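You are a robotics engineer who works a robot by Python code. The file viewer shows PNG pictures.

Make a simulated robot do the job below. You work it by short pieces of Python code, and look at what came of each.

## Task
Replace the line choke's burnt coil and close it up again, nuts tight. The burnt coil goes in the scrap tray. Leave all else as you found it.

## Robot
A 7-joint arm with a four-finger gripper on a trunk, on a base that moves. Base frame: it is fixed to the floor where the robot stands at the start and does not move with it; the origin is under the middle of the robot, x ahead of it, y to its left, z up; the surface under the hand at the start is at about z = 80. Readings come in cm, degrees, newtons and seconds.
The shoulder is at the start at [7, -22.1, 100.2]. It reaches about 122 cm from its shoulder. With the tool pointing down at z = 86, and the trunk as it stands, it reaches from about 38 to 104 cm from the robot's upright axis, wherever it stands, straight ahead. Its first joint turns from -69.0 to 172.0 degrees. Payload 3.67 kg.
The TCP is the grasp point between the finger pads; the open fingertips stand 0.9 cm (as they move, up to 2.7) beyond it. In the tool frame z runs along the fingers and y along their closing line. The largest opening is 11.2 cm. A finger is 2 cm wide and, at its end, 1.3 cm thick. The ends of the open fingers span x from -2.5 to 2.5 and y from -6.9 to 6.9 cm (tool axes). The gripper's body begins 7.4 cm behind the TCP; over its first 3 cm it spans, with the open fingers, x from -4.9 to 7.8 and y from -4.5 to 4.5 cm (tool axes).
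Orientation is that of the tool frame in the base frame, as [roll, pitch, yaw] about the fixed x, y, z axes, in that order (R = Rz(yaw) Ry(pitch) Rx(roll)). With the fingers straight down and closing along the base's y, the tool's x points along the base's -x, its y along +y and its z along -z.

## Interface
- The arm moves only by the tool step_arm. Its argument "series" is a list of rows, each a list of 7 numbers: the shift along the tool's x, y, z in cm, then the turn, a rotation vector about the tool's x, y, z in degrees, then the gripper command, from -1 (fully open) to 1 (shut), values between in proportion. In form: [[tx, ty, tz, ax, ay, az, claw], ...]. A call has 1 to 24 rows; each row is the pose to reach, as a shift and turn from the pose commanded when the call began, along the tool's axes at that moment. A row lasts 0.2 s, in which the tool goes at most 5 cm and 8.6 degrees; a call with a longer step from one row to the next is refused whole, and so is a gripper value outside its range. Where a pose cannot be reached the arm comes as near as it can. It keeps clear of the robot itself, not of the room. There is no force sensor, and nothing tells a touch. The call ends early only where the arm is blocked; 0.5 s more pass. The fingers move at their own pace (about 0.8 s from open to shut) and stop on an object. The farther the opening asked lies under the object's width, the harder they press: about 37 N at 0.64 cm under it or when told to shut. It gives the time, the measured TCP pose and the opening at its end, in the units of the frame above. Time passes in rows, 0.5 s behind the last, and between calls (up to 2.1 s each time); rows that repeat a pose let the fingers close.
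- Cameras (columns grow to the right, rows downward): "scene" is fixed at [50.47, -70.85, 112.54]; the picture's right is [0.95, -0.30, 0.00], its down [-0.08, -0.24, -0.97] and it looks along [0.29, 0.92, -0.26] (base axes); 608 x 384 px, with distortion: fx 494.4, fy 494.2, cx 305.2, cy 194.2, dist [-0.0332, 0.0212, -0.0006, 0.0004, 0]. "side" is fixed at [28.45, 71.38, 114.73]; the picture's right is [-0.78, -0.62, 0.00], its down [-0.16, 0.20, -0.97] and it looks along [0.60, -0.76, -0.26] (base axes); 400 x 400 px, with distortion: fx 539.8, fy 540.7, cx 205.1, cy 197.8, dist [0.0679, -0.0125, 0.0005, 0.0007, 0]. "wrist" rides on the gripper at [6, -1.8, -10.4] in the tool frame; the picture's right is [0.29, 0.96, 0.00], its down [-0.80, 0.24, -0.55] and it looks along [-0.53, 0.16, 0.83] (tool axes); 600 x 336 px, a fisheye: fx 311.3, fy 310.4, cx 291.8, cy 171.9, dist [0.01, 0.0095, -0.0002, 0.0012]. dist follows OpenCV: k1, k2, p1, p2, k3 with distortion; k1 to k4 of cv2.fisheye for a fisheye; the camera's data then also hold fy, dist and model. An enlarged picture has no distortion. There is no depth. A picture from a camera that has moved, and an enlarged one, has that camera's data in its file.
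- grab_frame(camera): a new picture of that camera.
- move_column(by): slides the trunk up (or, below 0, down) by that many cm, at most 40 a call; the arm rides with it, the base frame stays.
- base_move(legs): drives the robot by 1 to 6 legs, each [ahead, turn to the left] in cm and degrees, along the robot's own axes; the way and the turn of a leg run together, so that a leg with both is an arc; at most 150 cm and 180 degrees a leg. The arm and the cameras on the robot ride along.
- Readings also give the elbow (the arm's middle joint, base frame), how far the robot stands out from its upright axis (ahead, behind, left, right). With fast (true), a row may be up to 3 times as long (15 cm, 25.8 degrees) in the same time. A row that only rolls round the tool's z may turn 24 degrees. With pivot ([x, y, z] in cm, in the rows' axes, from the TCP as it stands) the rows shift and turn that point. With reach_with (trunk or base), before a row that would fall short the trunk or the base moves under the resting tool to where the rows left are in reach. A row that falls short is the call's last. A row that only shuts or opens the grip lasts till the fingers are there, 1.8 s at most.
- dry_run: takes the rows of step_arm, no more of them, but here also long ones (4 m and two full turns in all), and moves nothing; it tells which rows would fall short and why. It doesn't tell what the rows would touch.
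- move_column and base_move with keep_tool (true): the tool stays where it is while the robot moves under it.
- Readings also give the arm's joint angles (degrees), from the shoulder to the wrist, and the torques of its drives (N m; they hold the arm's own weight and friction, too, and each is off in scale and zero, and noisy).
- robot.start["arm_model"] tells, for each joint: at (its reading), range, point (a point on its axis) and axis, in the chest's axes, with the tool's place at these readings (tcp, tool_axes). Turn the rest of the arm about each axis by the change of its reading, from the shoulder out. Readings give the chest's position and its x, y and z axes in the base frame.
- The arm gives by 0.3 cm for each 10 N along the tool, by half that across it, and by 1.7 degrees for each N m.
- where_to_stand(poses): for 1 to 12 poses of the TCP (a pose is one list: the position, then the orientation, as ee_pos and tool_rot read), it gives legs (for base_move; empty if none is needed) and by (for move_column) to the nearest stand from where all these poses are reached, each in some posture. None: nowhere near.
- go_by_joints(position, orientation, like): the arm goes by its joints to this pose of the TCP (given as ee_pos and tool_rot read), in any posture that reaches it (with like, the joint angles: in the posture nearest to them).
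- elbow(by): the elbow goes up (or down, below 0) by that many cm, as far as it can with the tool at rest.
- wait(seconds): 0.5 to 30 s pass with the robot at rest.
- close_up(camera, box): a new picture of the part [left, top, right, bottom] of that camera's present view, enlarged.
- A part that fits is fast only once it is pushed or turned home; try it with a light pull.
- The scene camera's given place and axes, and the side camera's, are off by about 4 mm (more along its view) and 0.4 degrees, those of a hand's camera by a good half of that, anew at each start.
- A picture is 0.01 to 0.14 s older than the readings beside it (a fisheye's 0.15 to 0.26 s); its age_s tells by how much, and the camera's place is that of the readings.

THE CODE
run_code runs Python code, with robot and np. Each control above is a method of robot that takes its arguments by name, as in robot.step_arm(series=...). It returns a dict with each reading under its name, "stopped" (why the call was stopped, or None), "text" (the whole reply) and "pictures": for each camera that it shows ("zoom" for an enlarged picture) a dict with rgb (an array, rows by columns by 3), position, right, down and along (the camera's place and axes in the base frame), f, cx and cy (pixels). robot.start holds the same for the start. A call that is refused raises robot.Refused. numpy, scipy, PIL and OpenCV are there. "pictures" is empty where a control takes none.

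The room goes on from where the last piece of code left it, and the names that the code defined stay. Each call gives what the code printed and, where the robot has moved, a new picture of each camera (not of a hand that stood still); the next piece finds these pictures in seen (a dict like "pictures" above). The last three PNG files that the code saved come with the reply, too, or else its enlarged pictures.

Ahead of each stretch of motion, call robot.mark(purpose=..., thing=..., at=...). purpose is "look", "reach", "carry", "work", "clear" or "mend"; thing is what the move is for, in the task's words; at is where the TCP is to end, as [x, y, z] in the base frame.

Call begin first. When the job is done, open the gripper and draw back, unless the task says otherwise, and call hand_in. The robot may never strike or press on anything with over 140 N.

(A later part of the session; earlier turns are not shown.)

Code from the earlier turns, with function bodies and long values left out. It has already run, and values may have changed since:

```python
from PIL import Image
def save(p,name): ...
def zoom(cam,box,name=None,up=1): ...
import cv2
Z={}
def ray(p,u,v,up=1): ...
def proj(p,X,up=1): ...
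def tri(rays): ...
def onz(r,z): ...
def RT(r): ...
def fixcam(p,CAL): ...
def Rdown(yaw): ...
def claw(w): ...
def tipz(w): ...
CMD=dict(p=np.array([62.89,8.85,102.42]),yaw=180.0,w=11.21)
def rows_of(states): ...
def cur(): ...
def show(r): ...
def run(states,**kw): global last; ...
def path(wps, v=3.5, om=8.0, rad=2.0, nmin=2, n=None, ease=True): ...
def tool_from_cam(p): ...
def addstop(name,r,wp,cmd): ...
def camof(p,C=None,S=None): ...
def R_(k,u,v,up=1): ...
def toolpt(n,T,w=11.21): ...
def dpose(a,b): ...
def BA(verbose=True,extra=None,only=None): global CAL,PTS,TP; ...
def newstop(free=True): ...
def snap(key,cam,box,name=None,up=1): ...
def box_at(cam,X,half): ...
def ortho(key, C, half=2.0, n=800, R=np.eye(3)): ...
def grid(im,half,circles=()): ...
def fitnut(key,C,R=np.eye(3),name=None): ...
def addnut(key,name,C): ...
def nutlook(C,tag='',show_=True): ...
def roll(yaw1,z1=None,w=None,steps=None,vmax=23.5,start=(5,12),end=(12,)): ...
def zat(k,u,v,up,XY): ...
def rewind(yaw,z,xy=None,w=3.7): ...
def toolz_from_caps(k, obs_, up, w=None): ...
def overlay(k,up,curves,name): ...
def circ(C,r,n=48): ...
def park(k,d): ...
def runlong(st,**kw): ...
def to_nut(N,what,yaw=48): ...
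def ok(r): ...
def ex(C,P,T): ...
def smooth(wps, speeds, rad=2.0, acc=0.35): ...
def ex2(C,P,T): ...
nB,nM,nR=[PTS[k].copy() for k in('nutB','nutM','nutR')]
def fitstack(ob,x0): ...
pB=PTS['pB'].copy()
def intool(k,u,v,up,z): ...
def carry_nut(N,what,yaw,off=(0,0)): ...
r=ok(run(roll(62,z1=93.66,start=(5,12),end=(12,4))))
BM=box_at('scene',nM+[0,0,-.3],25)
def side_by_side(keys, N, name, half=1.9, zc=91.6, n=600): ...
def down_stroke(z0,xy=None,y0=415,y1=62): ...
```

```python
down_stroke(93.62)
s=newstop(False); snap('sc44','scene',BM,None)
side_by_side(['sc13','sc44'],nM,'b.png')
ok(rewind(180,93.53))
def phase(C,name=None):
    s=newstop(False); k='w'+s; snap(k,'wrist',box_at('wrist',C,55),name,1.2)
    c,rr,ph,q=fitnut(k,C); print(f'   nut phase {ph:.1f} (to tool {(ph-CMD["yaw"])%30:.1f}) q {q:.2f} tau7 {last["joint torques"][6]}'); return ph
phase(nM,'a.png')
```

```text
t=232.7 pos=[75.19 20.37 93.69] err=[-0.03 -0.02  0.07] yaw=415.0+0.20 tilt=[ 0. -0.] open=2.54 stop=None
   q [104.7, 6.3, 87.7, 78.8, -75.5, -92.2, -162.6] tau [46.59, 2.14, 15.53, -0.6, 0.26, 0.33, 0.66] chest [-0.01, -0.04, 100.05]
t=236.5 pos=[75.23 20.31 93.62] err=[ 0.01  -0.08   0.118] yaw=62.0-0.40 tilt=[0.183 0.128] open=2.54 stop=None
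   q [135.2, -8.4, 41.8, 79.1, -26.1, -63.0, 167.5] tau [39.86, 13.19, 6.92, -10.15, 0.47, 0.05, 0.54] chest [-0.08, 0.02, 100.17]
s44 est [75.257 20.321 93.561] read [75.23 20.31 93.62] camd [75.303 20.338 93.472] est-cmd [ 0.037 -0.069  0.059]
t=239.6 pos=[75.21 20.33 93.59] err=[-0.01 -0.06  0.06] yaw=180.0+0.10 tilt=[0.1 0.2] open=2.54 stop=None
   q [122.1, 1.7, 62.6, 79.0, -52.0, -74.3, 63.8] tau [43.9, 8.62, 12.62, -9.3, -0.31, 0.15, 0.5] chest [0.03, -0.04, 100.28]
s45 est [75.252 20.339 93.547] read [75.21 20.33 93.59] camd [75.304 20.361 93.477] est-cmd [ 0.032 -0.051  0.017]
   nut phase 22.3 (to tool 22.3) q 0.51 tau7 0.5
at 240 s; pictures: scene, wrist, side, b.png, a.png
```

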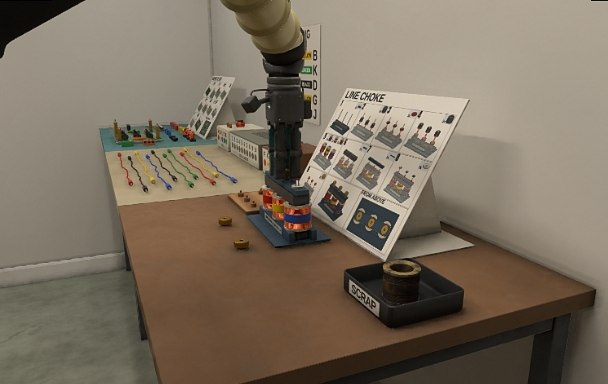

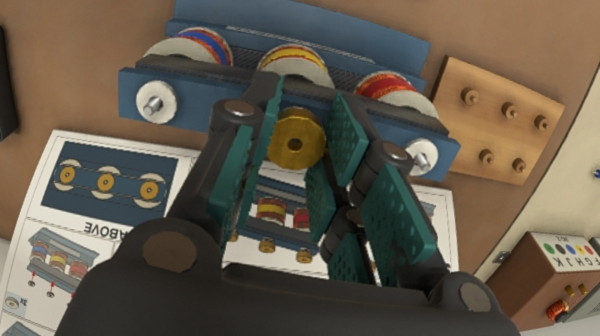

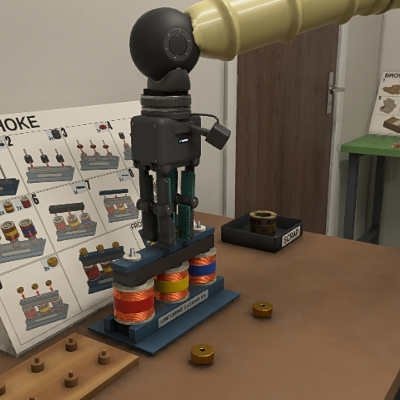

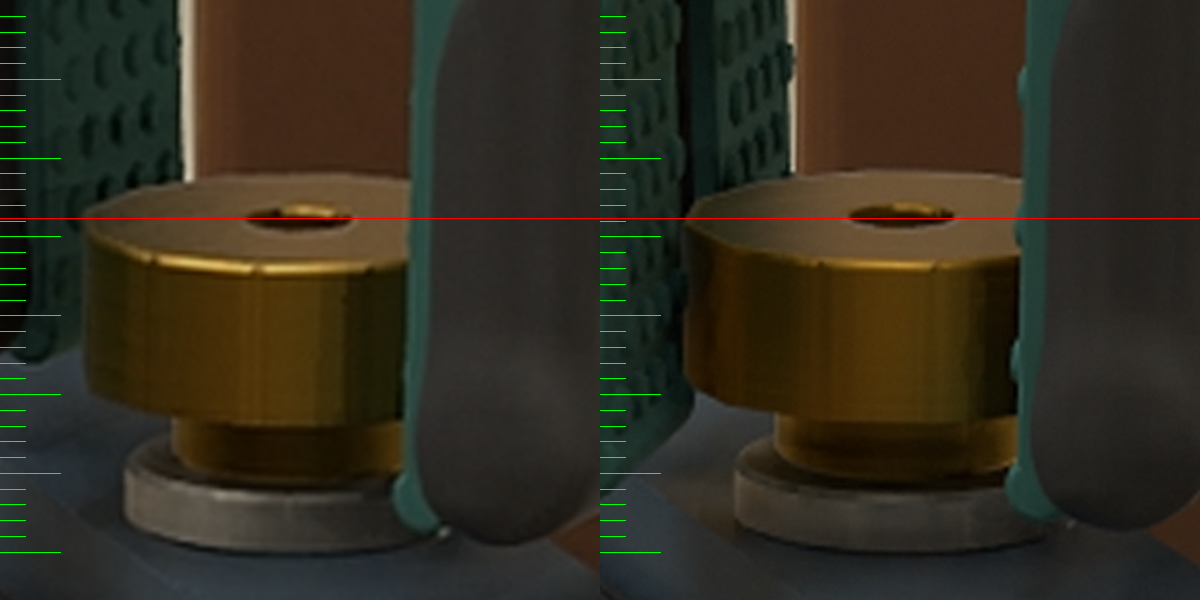

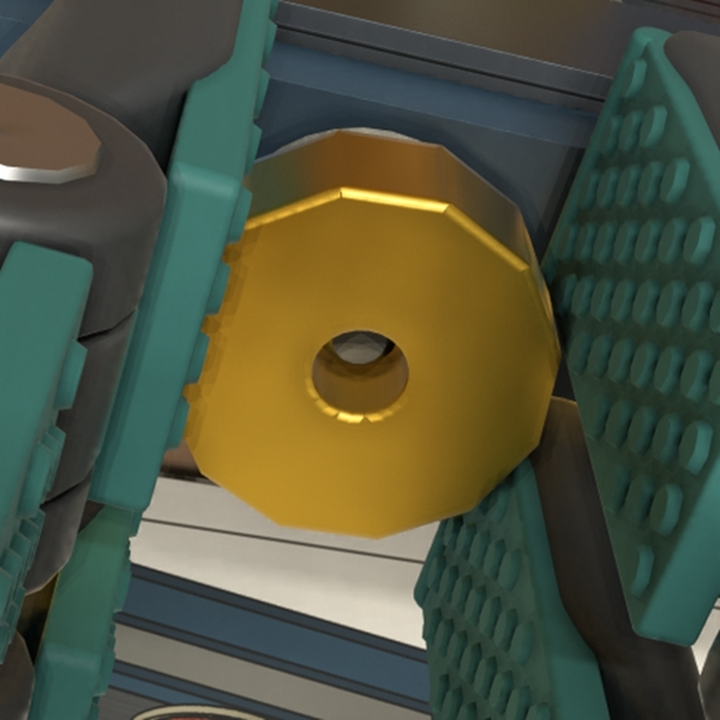

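```python
def turn(d,step=8):
    c=cur(); n=int(np.ceil(abs(d)/step)); st=[[*c[:3],c[3]+d*(i+1)/n,0] for i in range(n)]; st.append(st[-1]); return ok(run(st))
for d in (-40,-15,-15,-15):
    turn(d); ph=phase(nM,'a.png')
    slip=((ph-CMD['yaw'])-22.3+15)%30-15
    print('   slip',round(slip,1))
    if abs(last['joint torques'][6]-.55)>.3 or abs(slip)>3: break
snap('sc46','scene',BM,None); side_by_side(['sc13','sc46'],nM,'b.png')
```

```text
t=241.0 pos=[75.22 20.35 93.58] err=[ 0.   -0.04  0.05] yaw=140.0-0.10 tilt=[0.052 0.217] open=2.54 stop=None
   q [126.4, -0.8, 56.2, 79.0, -44.7, -70.4, 100.2] tau [43.27, 10.98, 11.33, -10.27, -0.58, 0.11, 0.66] chest [0.07, 0.0, 100.02]
s46 est [75.184 20.363 93.545] read [75.22 20.35 93.58] camd [75.121 20.374 93.49 ] est-cmd [-0.036 -0.027  0.015]
   nut phase 12.0 (to tool 22.0) q 0.60 tau7 0.66
   slip -0.3
t=241.9 pos=[75.22 20.35 93.58] err=[ 0.   -0.04  0.05] yaw=125.0+0.00 tilt=[0.049 0.279] open=2.54 stop=None
   q [128.1, -2.0, 53.5, 78.9, -41.5, -68.9, 113.3] tau [43.31, 10.7, 9.73, -10.69, -0.45, 0.13, 0.71] chest [0.08, -0.02, 100.01]
s47 est [75.215 20.394 93.545] read [75.22 20.35 93.58] camd [75.201 20.461 93.488] est-cmd [-0.005  0.004  0.015]
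   nut phase 27.0 (to tool 22.0) q 0.32 tau7 0.71
   slip -0.3
t=242.8 pos=[75.23 20.35 93.57] err=[ 0.01 -0.04  0.04] yaw=110.0+0.00 tilt=[-0.103  0.282] open=2.54 stop=None
   q [129.8, -3.3, 50.9, 78.9, -38.1, -67.4, 126.3] tau [42.21, 11.18, 9.79, -10.8, -0.4, 0.32, 0.4] chest [0.09, -0.03, 100.03]
s48 est [75.217 20.431 93.529] read [75.23 20.35 93.57] camd [75.199 20.558 93.466] est-cmd [-0.003  0.041 -0.001]
   nut phase 12.3 (to tool 22.3) q 0.33 tau7 0.4
   slip 0.0
t=243.7 pos=[75.23 20.35 93.57] err=[ 0.01 -0.04  0.04] yaw=95.0+0.00 tilt=[-0.026  0.299] open=2.54 stop=None
   q [131.3, -4.7, 48.1, 79.0, -34.7, -65.8, 139.4] tau [40.83, 11.42, 7.79, -11.11, -0.26, 0.05, 0.58] chest [0.03, 0.0, 100.18]
s49 est [75.238 20.367 93.572] read [75.23 20.35 93.57] camd [75.25  20.399 93.57 ] est-cmd [ 0.018 -0.023  0.042]
   nut phase 27.3 (to tool 22.3) q 0.64 tau7 0.58
   slip -0.0
at 244 s; pictures: scene, wrist, side, a.png, b.png
```

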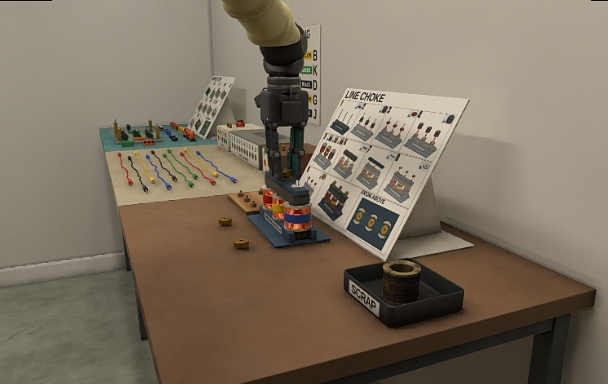

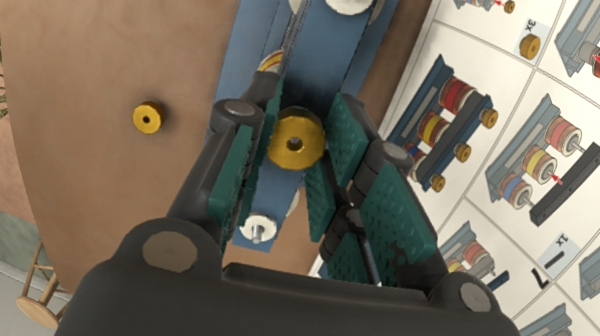

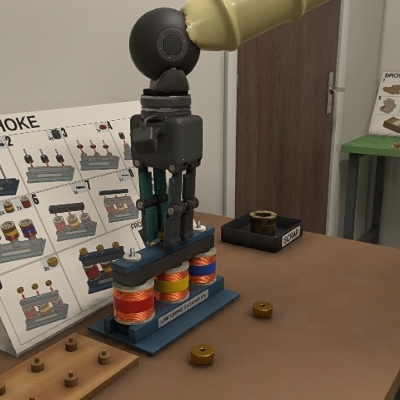

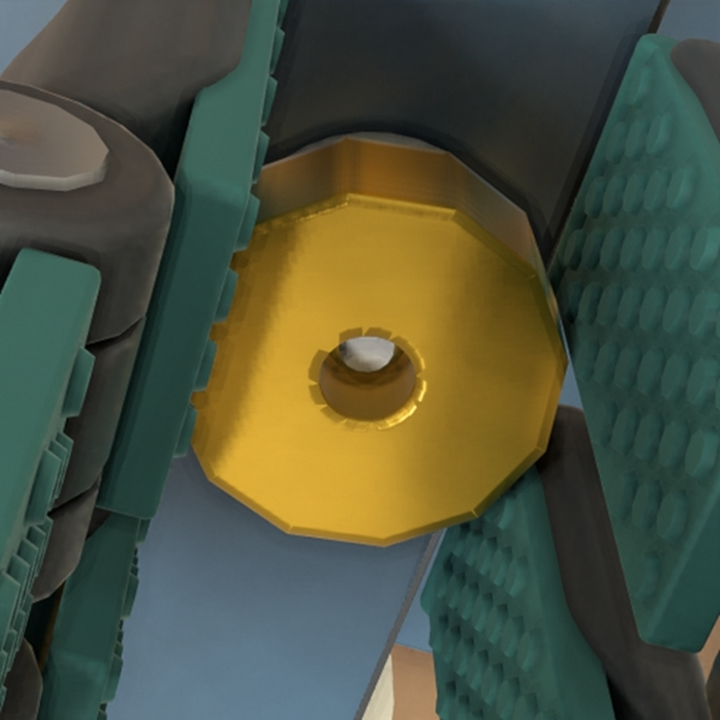

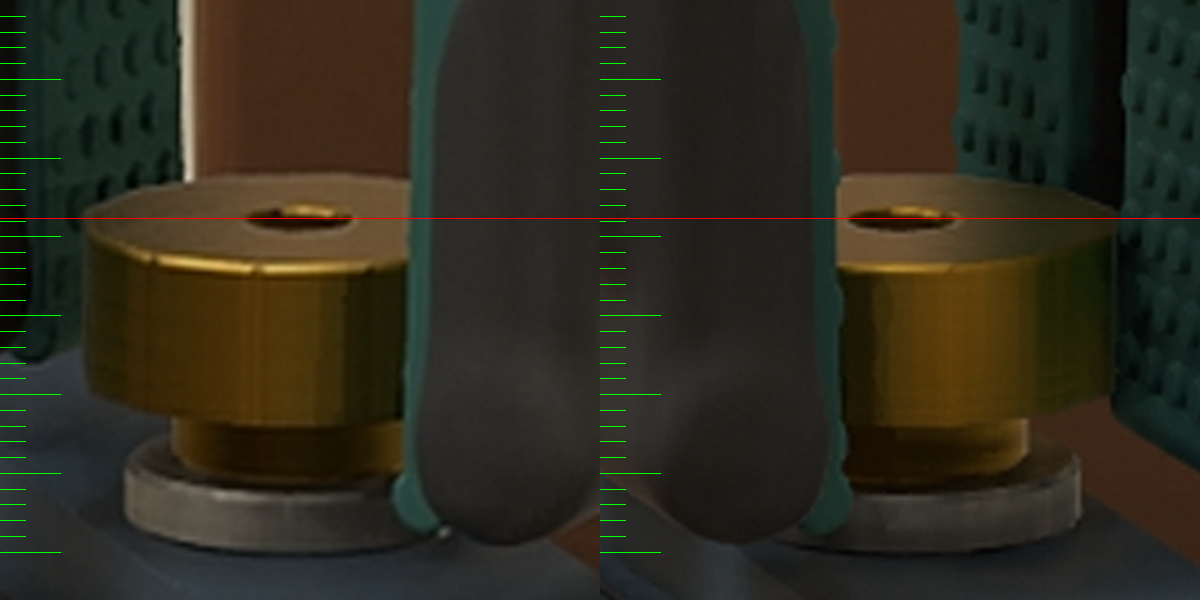

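```python
for d in (-18,-17):
    turn(d); ph=phase(nM,'a.png')
    slip=((ph-CMD['yaw'])-22.3+15)%30-15
    print('   slip',round(slip,1))
    if abs(last['joint torques'][6]-.55)>.3 or abs(slip)>3: break
snap('sc47','scene',BM,None); side_by_side(['sc13','sc47'],nM,'b.png')
```

```text
t=244.7 pos=[75.2  20.34 93.52] err=[-0.02 -0.05 -0.01] yaw=77.0+0.10 tilt=[-0.008  0.412] open=2.54 stop=None
   q [133.3, -6.5, 44.8, 79.0, -30.4, -64.2, 154.6] tau [40.16, 12.31, 7.78, -11.19, -0.15, 0.51, 0.76] chest [0.02, 0.01, 100.19]
s50 est [75.251 20.387 93.549] read [75.2  20.34 93.52] camd [75.334 20.461 93.592] est-cmd [ 0.031 -0.003  0.019]
   nut phase 9.3 (to tool 22.3) q 0.72 tau7 0.76
   slip 0.0
t=245.6 pos=[75.2  20.34 93.52] err=[-0.02 -0.05 -0.01] yaw=60.0+0.40 tilt=[0.099 0.174] open=2.54 stop=None
   q [135.2, -8.5, 41.6, 79.0, -25.8, -63.0, 168.5] tau [40.91, 14.61, 5.56, -13.62, -0.6, -0.01, 0.8] chest [0.1, -0.04, 100.08]
s51 est [75.269 20.373 93.472] read [75.2  20.34 93.52] camd [75.366 20.437 93.393] est-cmd [ 0.049 -0.017 -0.058]
   nut phase 22.4 (to tool 22.4) q 0.66 tau7 0.8
   slip 0.1
at 246 s; pictures: scene, wrist, side, a.png, b.png
```

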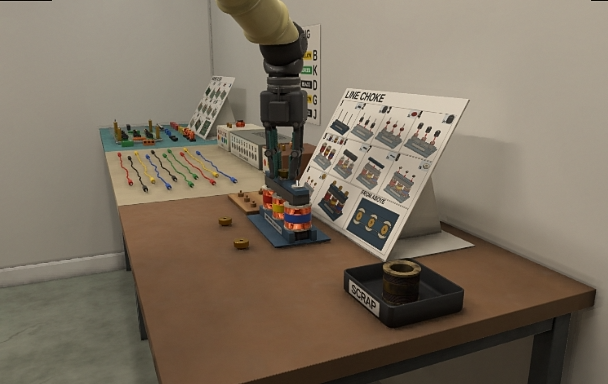

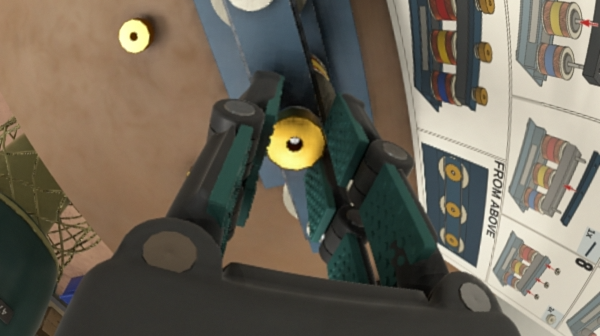

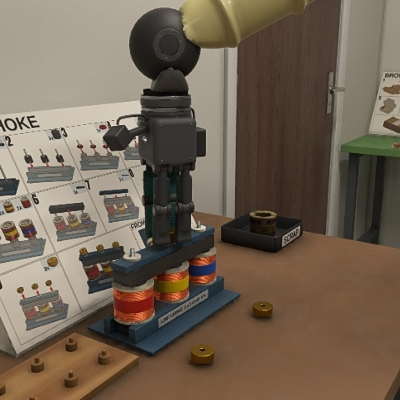

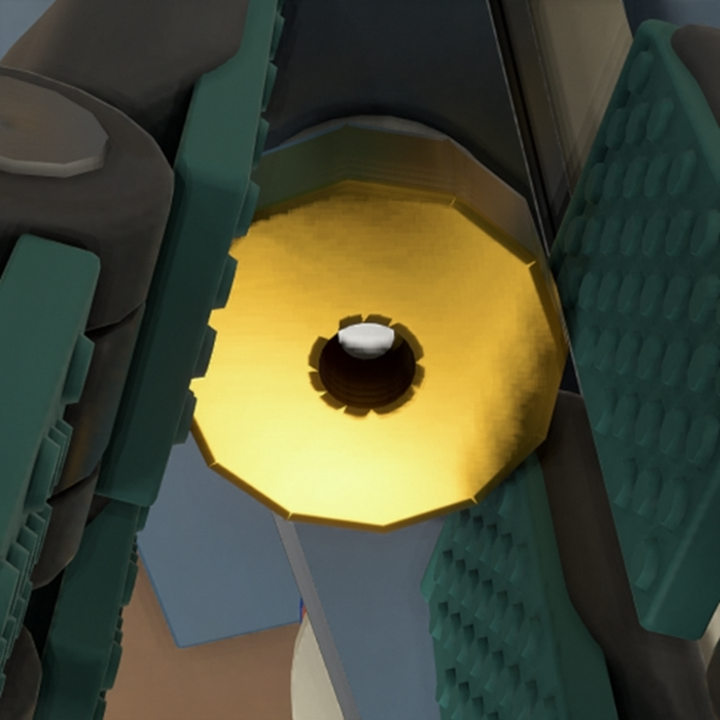

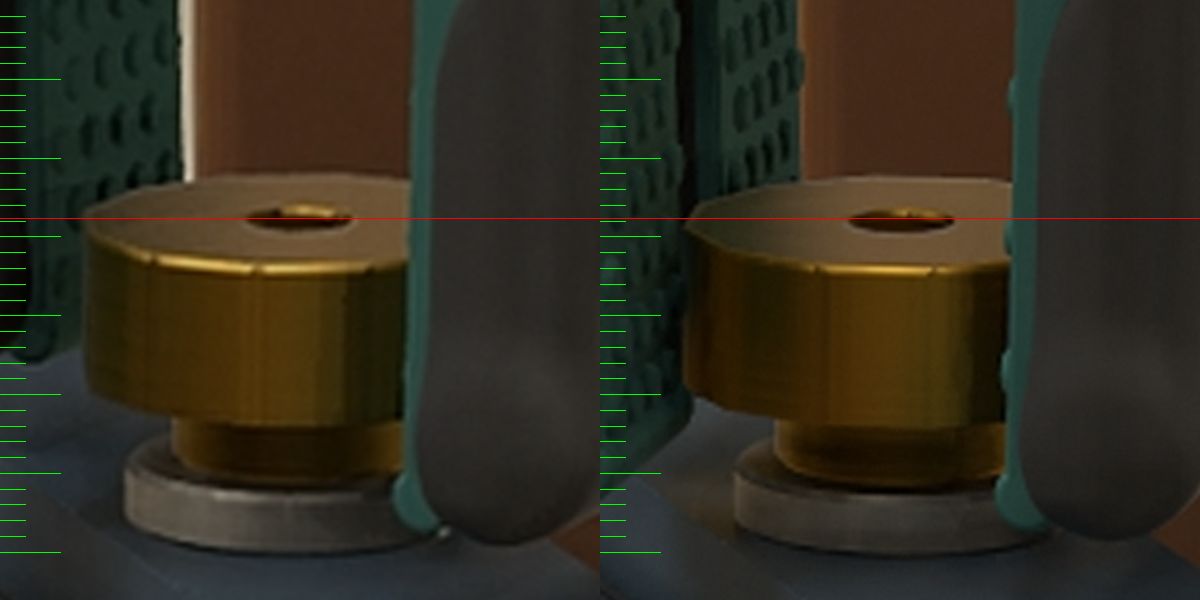

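```python
ok(rewind(150,93.50))
ph0=(phase(nM)-CMD['yaw'])%30
for d in (-10,-10,-10,-10):
    turn(d,5); ph=phase(nM,'a.png')
    slip=((ph-CMD['yaw'])-ph0+15)%30-15
    print('   slip',round(slip,1))
    if abs(last['joint torques'][6]-.55)>.5 or abs(slip)>2.5: break
snap('sc48','scene',box_at('scene',nM+[0,0,-2],50),'b.png',2)
```

```text
t=248.1 pos=[75.35 20.25 93.6 ] err=[ 0.13 -0.14  0.1 ] yaw=150.0+0.10 tilt=[0.1   0.173] open=2.59 stop=None
   q [125.0, 0.1, 58.0, 79.0, -47.1, -71.3, 91.2] tau [41.91, 7.07, 11.17, -7.47, 0.12, 0.0, 0.54] chest [0.08, 0.06, 100.19]
s52 est [75.33  20.313 93.544] read [75.35 20.25 93.6 ] camd [75.294 20.422 93.455] est-cmd [ 0.11  -0.077  0.044]
   nut phase 21.0 (to tool 21.0) q 0.64 tau7 0.54
t=249.0 pos=[75.33 20.26 93.6 ] err=[ 0.11 -0.13  0.1 ] yaw=140.0+0.50 tilt=[-0.014  0.141] open=2.57 stop=None
   q [126.4, -0.9, 56.0, 78.9, -44.7, -70.3, 99.6] tau [44.89, 9.54, 11.38, -11.3, -0.25, 0.17, 0.76] chest [0.08, 0.05, 100.18]
s53 est [75.324 20.285 93.485] read [75.33 20.26 93.6 ] camd [75.309 20.309 93.312] est-cmd [ 0.104 -0.105 -0.015]
   nut phase 13.0 (to tool 23.0) q 0.74 tau7 0.76
   slip 2.0
t=249.8 pos=[75.32 20.25 93.6 ] err=[ 0.1  -0.14  0.1 ] yaw=130.0+0.70 tilt=[ 0.206 -0.086] open=2.57 stop=None
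   q [127.3, -1.5, 54.6, 79.0, -43.2, -69.5, 108.6] tau [44.01, 8.67, 11.87, -9.29, 0.33, 0.29, 0.91] chest [0.08, 0.07, 100.16]
s54 est [75.298 20.306 93.564] read [75.32 20.25 93.6 ] camd [75.256 20.393 93.504] est-cmd [ 0.078 -0.084  0.064]
   nut phase 3.2 (to tool 23.2) q 0.33 tau7 0.91
   slip 2.2
t=250.5 pos=[75.31 20.24 93.6 ] err=[ 0.09 -0.15  0.1 ] yaw=120.0+0.80 tilt=[ 0.102 -0.172] open=2.57 stop=None
   q [128.7, -2.6, 52.4, 78.9, -40.5, -68.4, 117.0] tau [40.8, 7.5, 12.56, -9.39, 1.04, 0.97, 0.83] chest [0.07, 0.03, 100.16]
s55 est [75.278 20.279 93.525] read [75.31 20.24 93.6 ] camd [75.221 20.348 93.405] est-cmd [ 0.058 -0.111  0.025]
   nut phase 24.5 (to tool 24.5) q 0.31 tau7 0.83
   slip 3.5
at 251 s; pictures: scene, wrist, side, a.png, b.png
```

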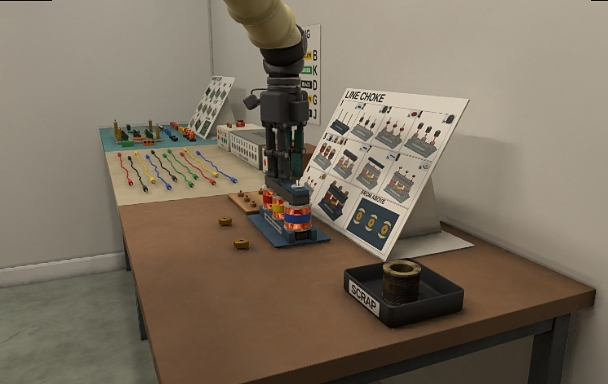

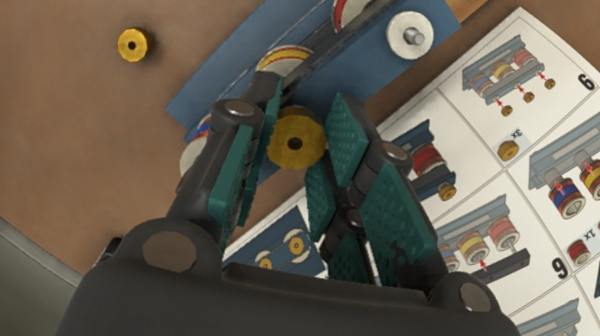

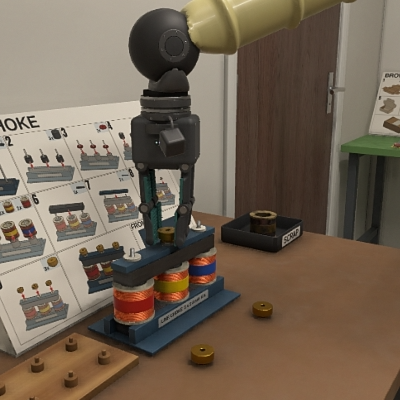

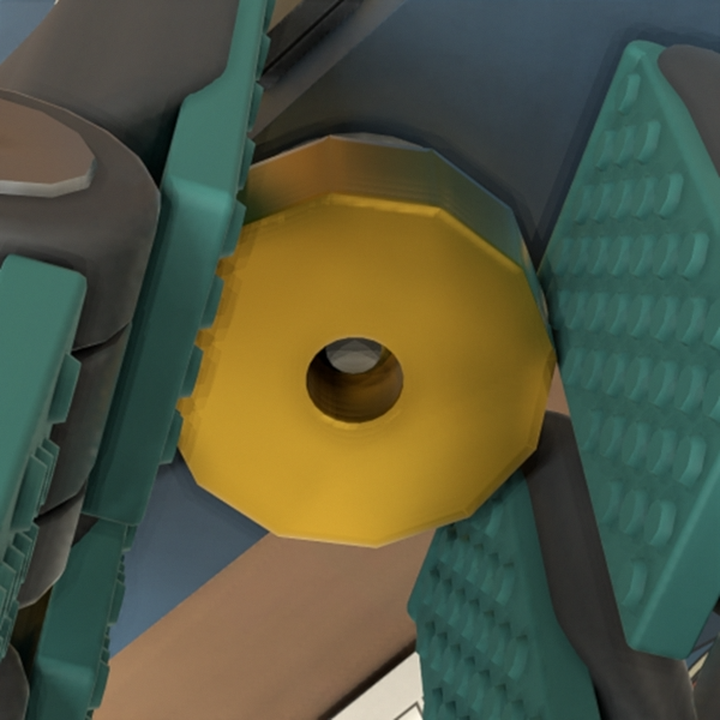

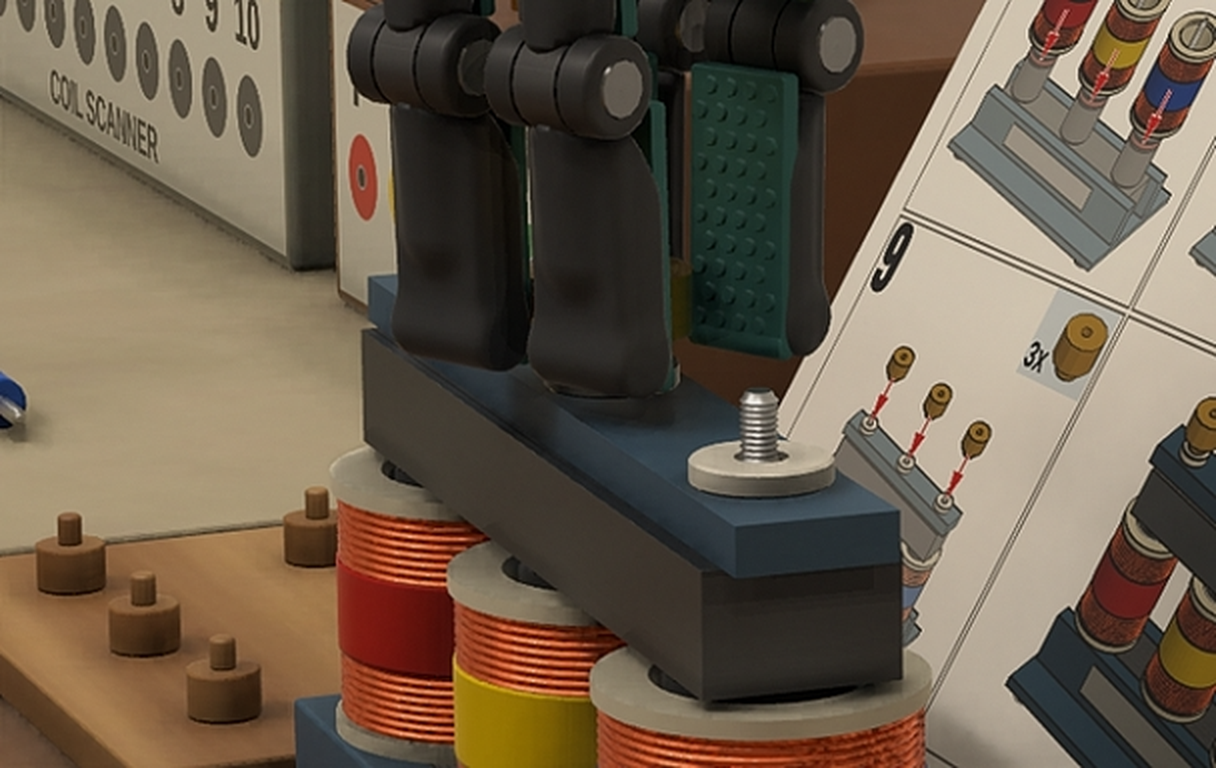

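```python
prev=slip
for d in (-10,-10):
    turn(d,5); ph=phase(nM,'a.png')
    slip=((ph-CMD['yaw'])-ph0+5)%30-5
    print('   slip',round(slip,1))
    if abs(last['joint torques'][6]-.55)>.6 or slip-prev>4: break
    prev=slip
snap('sc49','scene',box_at('scene',nM+[0,0,-2],50),'b.png',2)
```

```text
t=251.3 pos=[75.3  20.22 93.6 ] err=[ 0.08 -0.17  0.1 ] yaw=110.0+1.10 tilt=[ 0.129 -0.057] open=2.57 stop=None
   q [129.6, -3.3, 51.0, 78.9, -38.8, -67.6, 125.8] tau [41.64, 9.2, 11.18, -10.17, 0.52, 1.07, 1.02] chest [0.07, 0.03, 100.16]
s56 est [75.288 20.284 93.561] read [75.3  20.22 93.6 ] camd [75.269 20.362 93.51 ] est-cmd [ 0.068 -0.106  0.061]
   nut phase 17.2 (to tool 27.2) q 0.32 tau7 1.02
   slip 6.2
t=252.2 pos=[75.21 20.43 93.44] err=[-0.01  0.04 -0.06] yaw=100.0+0.60 tilt=[ 0.055 -0.295] open=2.52 stop=None
   q [130.5, -4.2, 49.5, 78.9, -36.9, -66.9, 135.3] tau [42.58, 10.5, 11.18, -11.52, 0.56, 0.69, 0.68] chest [0.09, 0.04, 100.2]
s57 est [75.215 20.447 93.374] read [75.21 20.43 93.44] camd [75.224 20.487 93.267] est-cmd [-0.005  0.057 -0.126]
   nut phase 11.1 (to tool 1.1) q 0.47 tau7 0.68
   slip 10.1
at 252 s; pictures: scene, wrist, side, a.png, b.png
```

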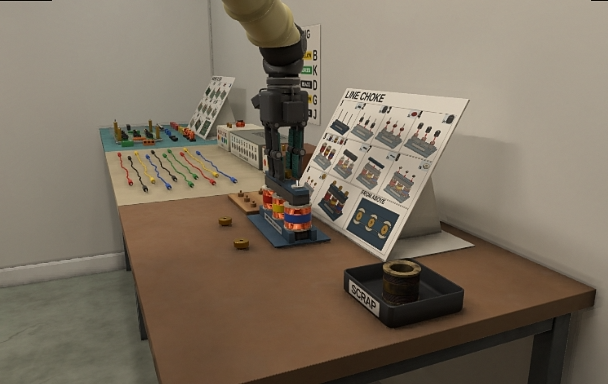

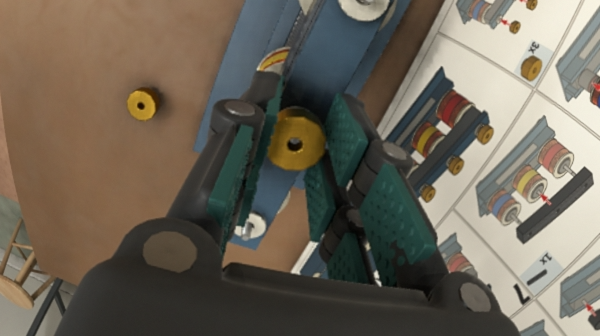

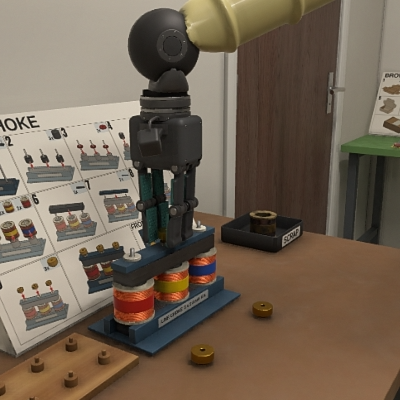

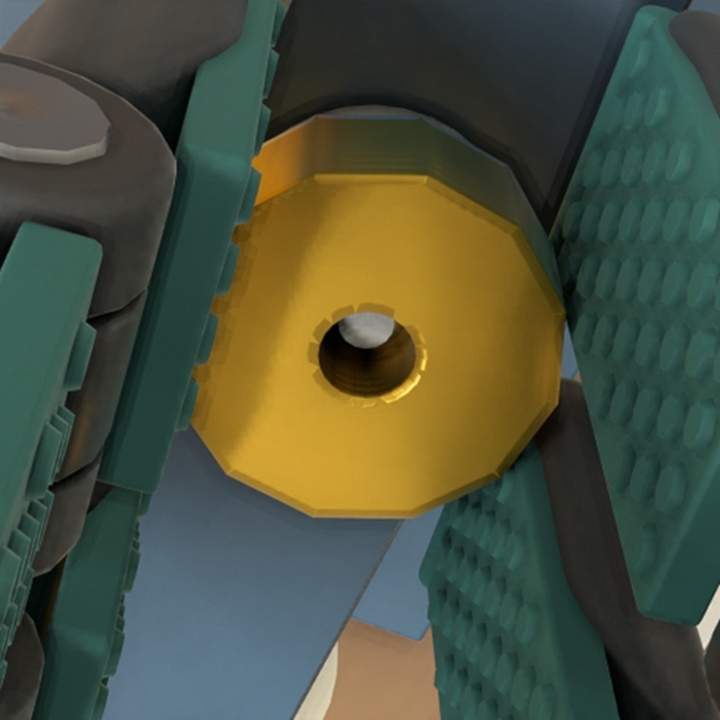

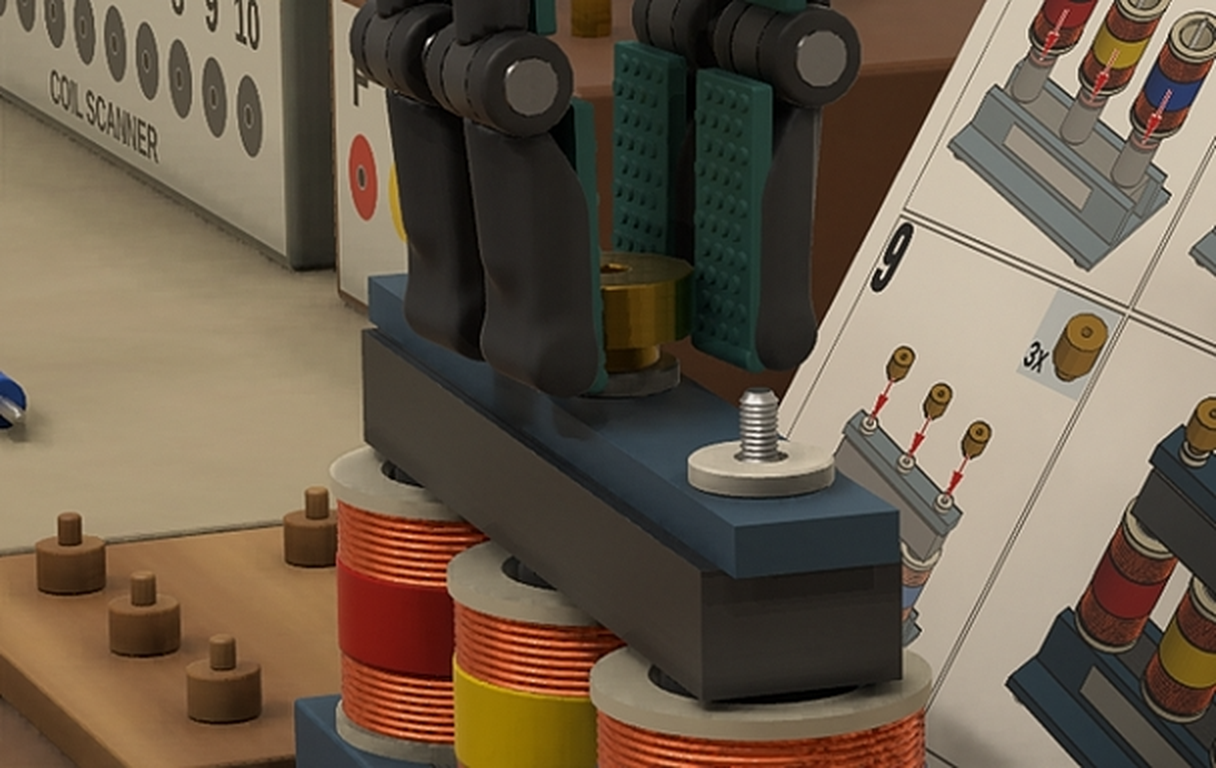

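```python
def fetch(P,what,yaw):
    c=cur()
    robot.mark(purpose='reach',thing=what,at=[float(P[0]),float(P[1]),82.83])
    st=[[*c[:4],3.9]]; CMD['w']=3.9
    st+=list(smooth([[c[0],c[1],97.2,c[3]+6,3.9],[P[0]+1,P[1],96.5,(c[3]+yaw)/2+3,4.0],[*P[:2],86.0,yaw-2,4.0],[*P[:2],82.78,yaw,4.0]],[2.0,2.4,2.4,1.6],rad=[1.6,4.5,1.5],acc=.7)); st.append(st[-1])
    print(len(st)); print(np.array(st)[:8,:4]); return ok(run(st))
r=fetch(pB,'nut for the blue coil\'s rod',218)
c1,c2,ph=nutlook(pB)
snap('sc50','scene',box_at('scene',nM+[0,0,-2],50),'b.png',2)
```

```text
22
[[ 75.22   20.39   93.5   100.   ]
 [ 75.22   20.39   93.845 100.56 ]
 [ 75.22   20.39   94.842 102.176]
 [ 75.117  20.306  96.475 105.449]
 [ 74.038  19.43   97.112 113.031]
 [ 72.707  18.35   97.013 120.942]
 [ 71.377  17.269  96.914 128.853]
 [ 70.046  16.189  96.815 136.764]]
t=257.0 pos=[64.75 12.7  82.93] err=[-0.052 -0.043  0.15 ] yaw=218.0+0.10 tilt=[-0.079 -0.062] open=3.9 stop=None
   q [118.4, 12.5, 63.1, 103.5, -65.4, -66.1, 41.1] tau [40.4, 2.28, 15.12, -5.16, -0.38, 0.19, 0.64] chest [0.04, -0.05, 100.09]
s58 est [64.753 12.649 82.857] read [64.75 12.7  82.93] camd [64.76  12.566 82.745] est-cmd [-0.049 -0.094  0.077]
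  nut at given z: [64.804 12.59  81.412] tool [-0.006 -0.077  1.445] | by size: [64.644 12.356 81.93 ] tool [ 0.265 -0.163  0.927] phase 2.9 q 0.93
at 257 s; pictures: scene, wrist, side, a.png, b.png
```

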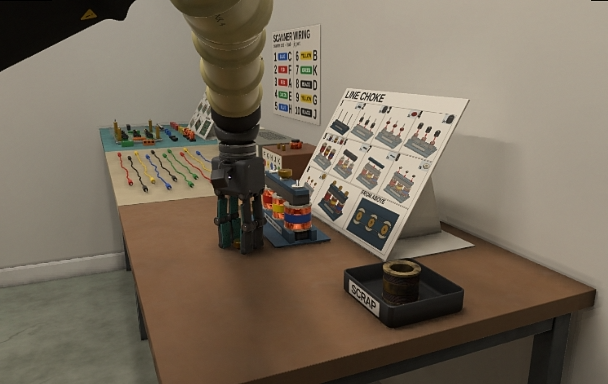

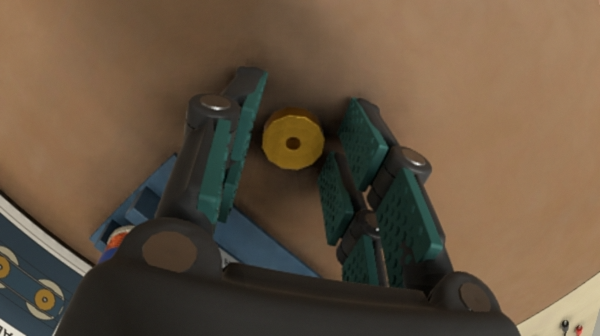

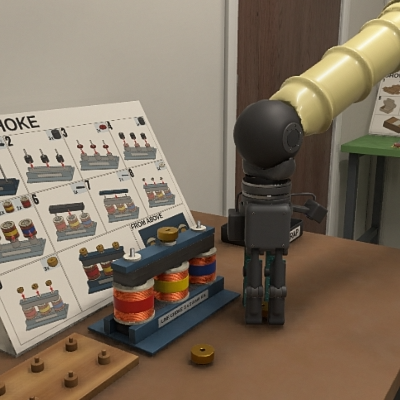

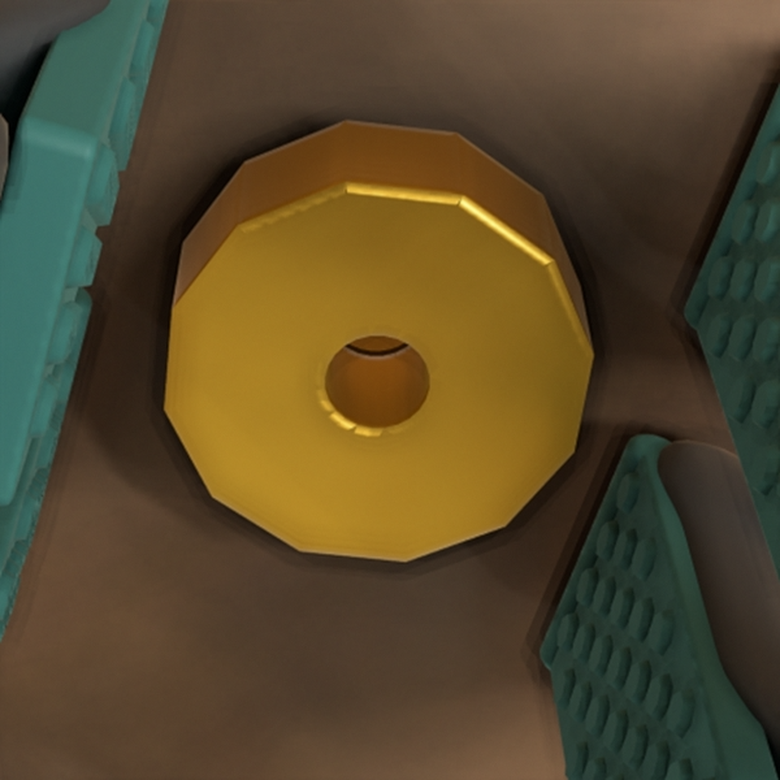

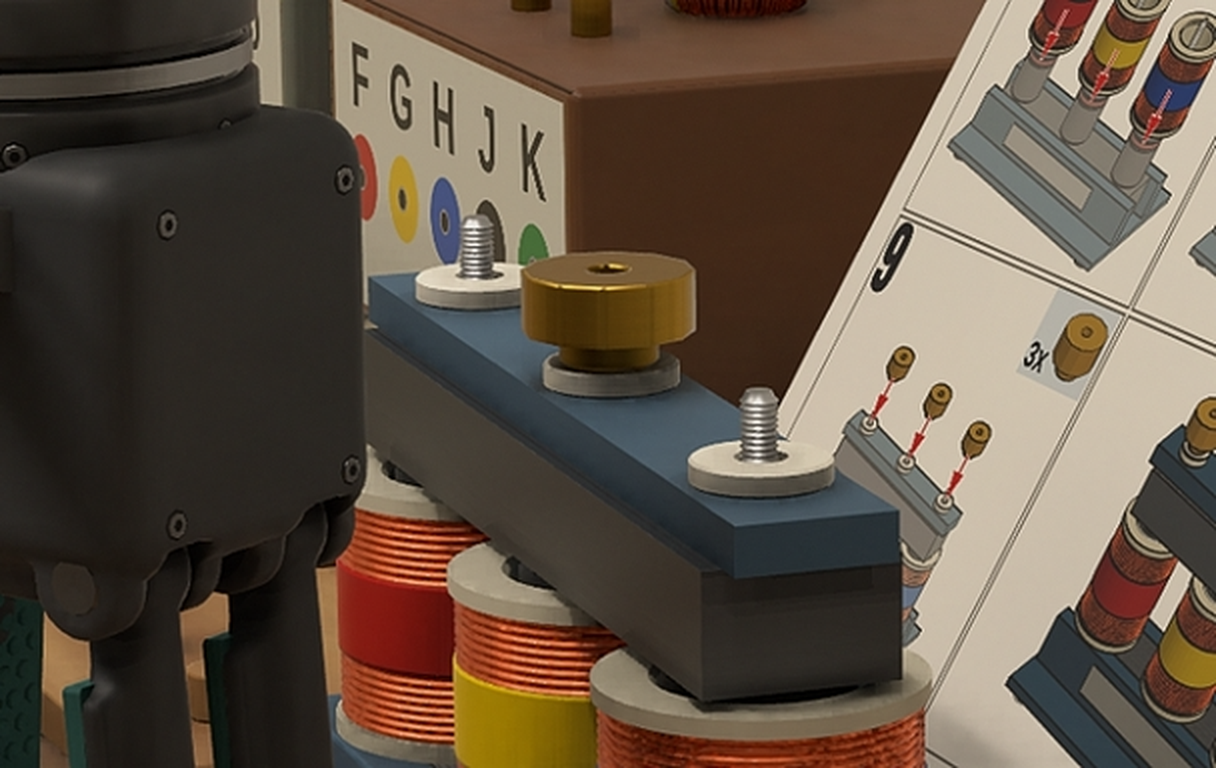

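```python
print('M top now',zat('sc50',608,268,2,nM))
a,dw=intool('ws58',377.5,382,1.3,81.412); print(a,dw)
c=cur(); g=c[:2]+dw[:2]*.9
ok(run([[*g,c[2],c[3],3.4],[*g,c[2],c[3],0]]))
r=carry_nut(nB,'nut for the blue coil\'s rod',325,off=(-.02,.02))
s=newstop()
snap('wr59','wrist',box_at('wrist',[*nB[:2],93.4],55),'a.png',1.2)
snap('sc59','scene',box_at('scene',nB+[0,0,.5],33),'b.png',2)
snap('si59','side',box_at('side',nB+[0,0,1.5],33),'c.png',3)
```

```text
M top now (np.float64(92.11294034350124), np.float64(-0.005580811872853589))
[-0.003 -0.074  1.445] [ 0.045 -0.058 -1.445]
t=258.0 pos=[64.89 12.73 82.79] err=[0.047 0.04  0.01 ] yaw=218.0+0.10 tilt=[-0.14   0.017] open=2.57 stop=None
   q [118.3, 12.6, 63.1, 103.4, -65.4, -66.0, 40.9] tau [41.9, 3.32, 14.03, -4.94, -0.43, 0.17, 0.52] chest [0.03, -0.05, 100.09]
19
t=262.0 pos=[75.7  13.42 94.8 ] err=[ 0.067  0.009 -0.05 ] yaw=325.0-0.20 tilt=[-0.024  0.139] open=2.57 stop=None
   q [110.4, 13.0, 80.8, 84.3, -69.9, -87.6, -75.5] tau [46.49, 3.2, 17.24, -4.01, -0.19, 0.27, 0.58] chest [0.03, 0.0, 100.23]
s59 est [75.747 13.407 94.822] read [75.7  13.42 94.8 ] camd [75.841 13.392 94.843] est-cmd [ 0.114 -0.004 -0.028]
at 262 s; pictures: scene, wrist, side, a.png, b.png, c.png
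```

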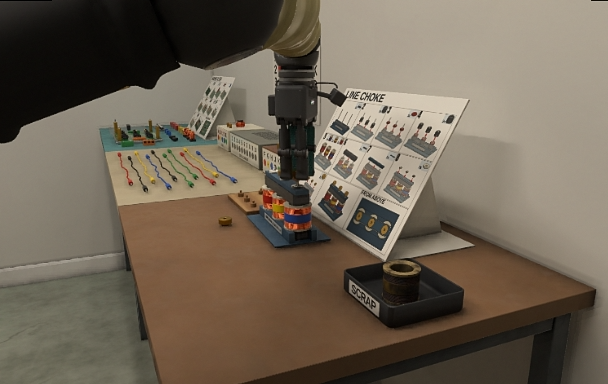

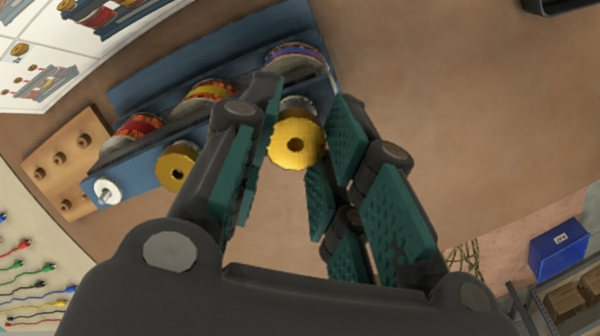

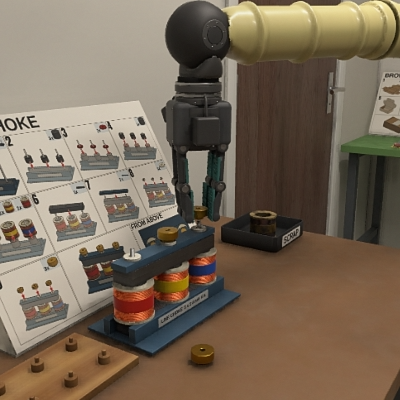

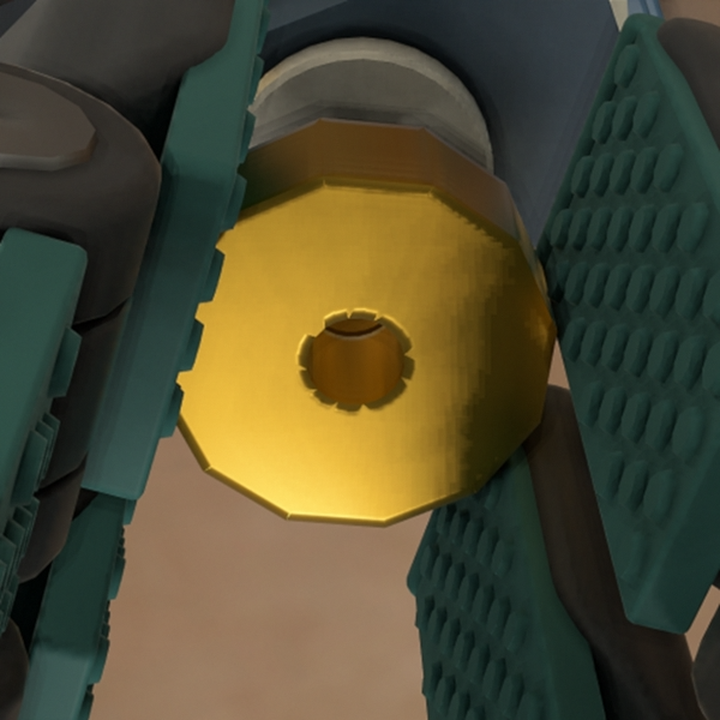

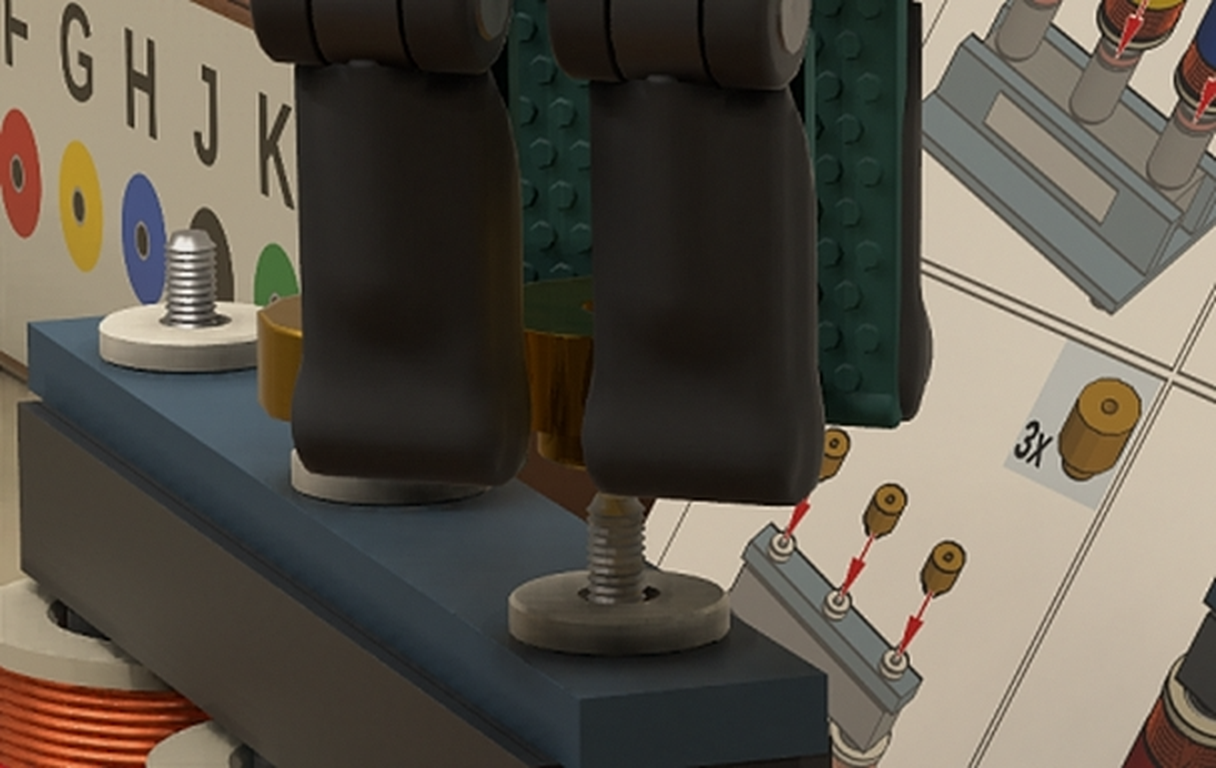

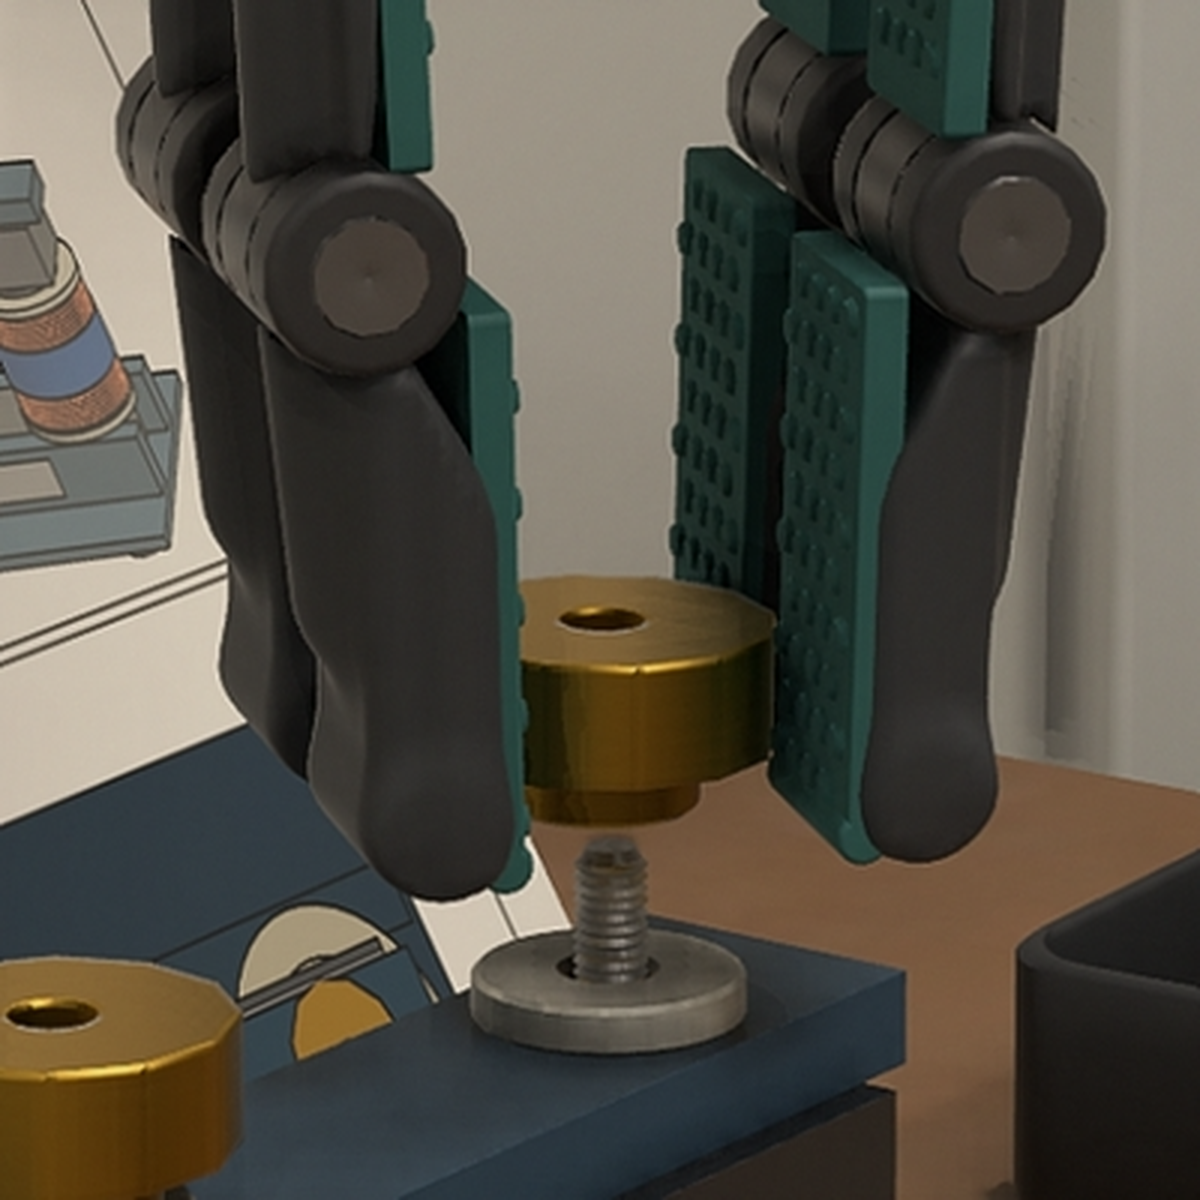

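```python
z0=zat('si59',601,619,3,nB); print(z0,zat('si59',610,841,3,nB))
c=cur(); g=c[:2]+[-.05,-.05]; zf=c[2]-(z0[0]-92.5)-.1; print(zf)
r=ok(run([[*g,c[2]+(zf-c[2])*u,c[3],0] for u in (.12,.28,.44,.6,.76,.9,1,1)]))
s=newstop(False)
snap('si60','side',box_at('side',nB+[0,0,1.5],33),'c.png',3)
```

```text
(np.float64(93.49916336880841), np.float64(0.062442930336275175)) (np.float64(91.6667103099051), np.float64(-0.0041450365055074895))
93.75083663119159
t=263.7 pos=[75.65 13.41 93.9 ] err=[0.067 0.049 0.149] yaw=325.0-0.20 tilt=[0.058 0.082] open=2.57 stop=None
   q [110.1, 13.1, 80.2, 84.8, -70.2, -86.8, -75.2] tau [44.83, 3.38, 15.57, -1.87, 0.41, -0.25, 0.5] chest [0.04, 0.0, 100.23]
s60 est [75.665 13.389 93.858] read [75.65 13.41 93.9 ] camd [75.705 13.344 93.782] est-cmd [0.082 0.028 0.107]
at 264 s; pictures: scene, wrist, side, c.png
```

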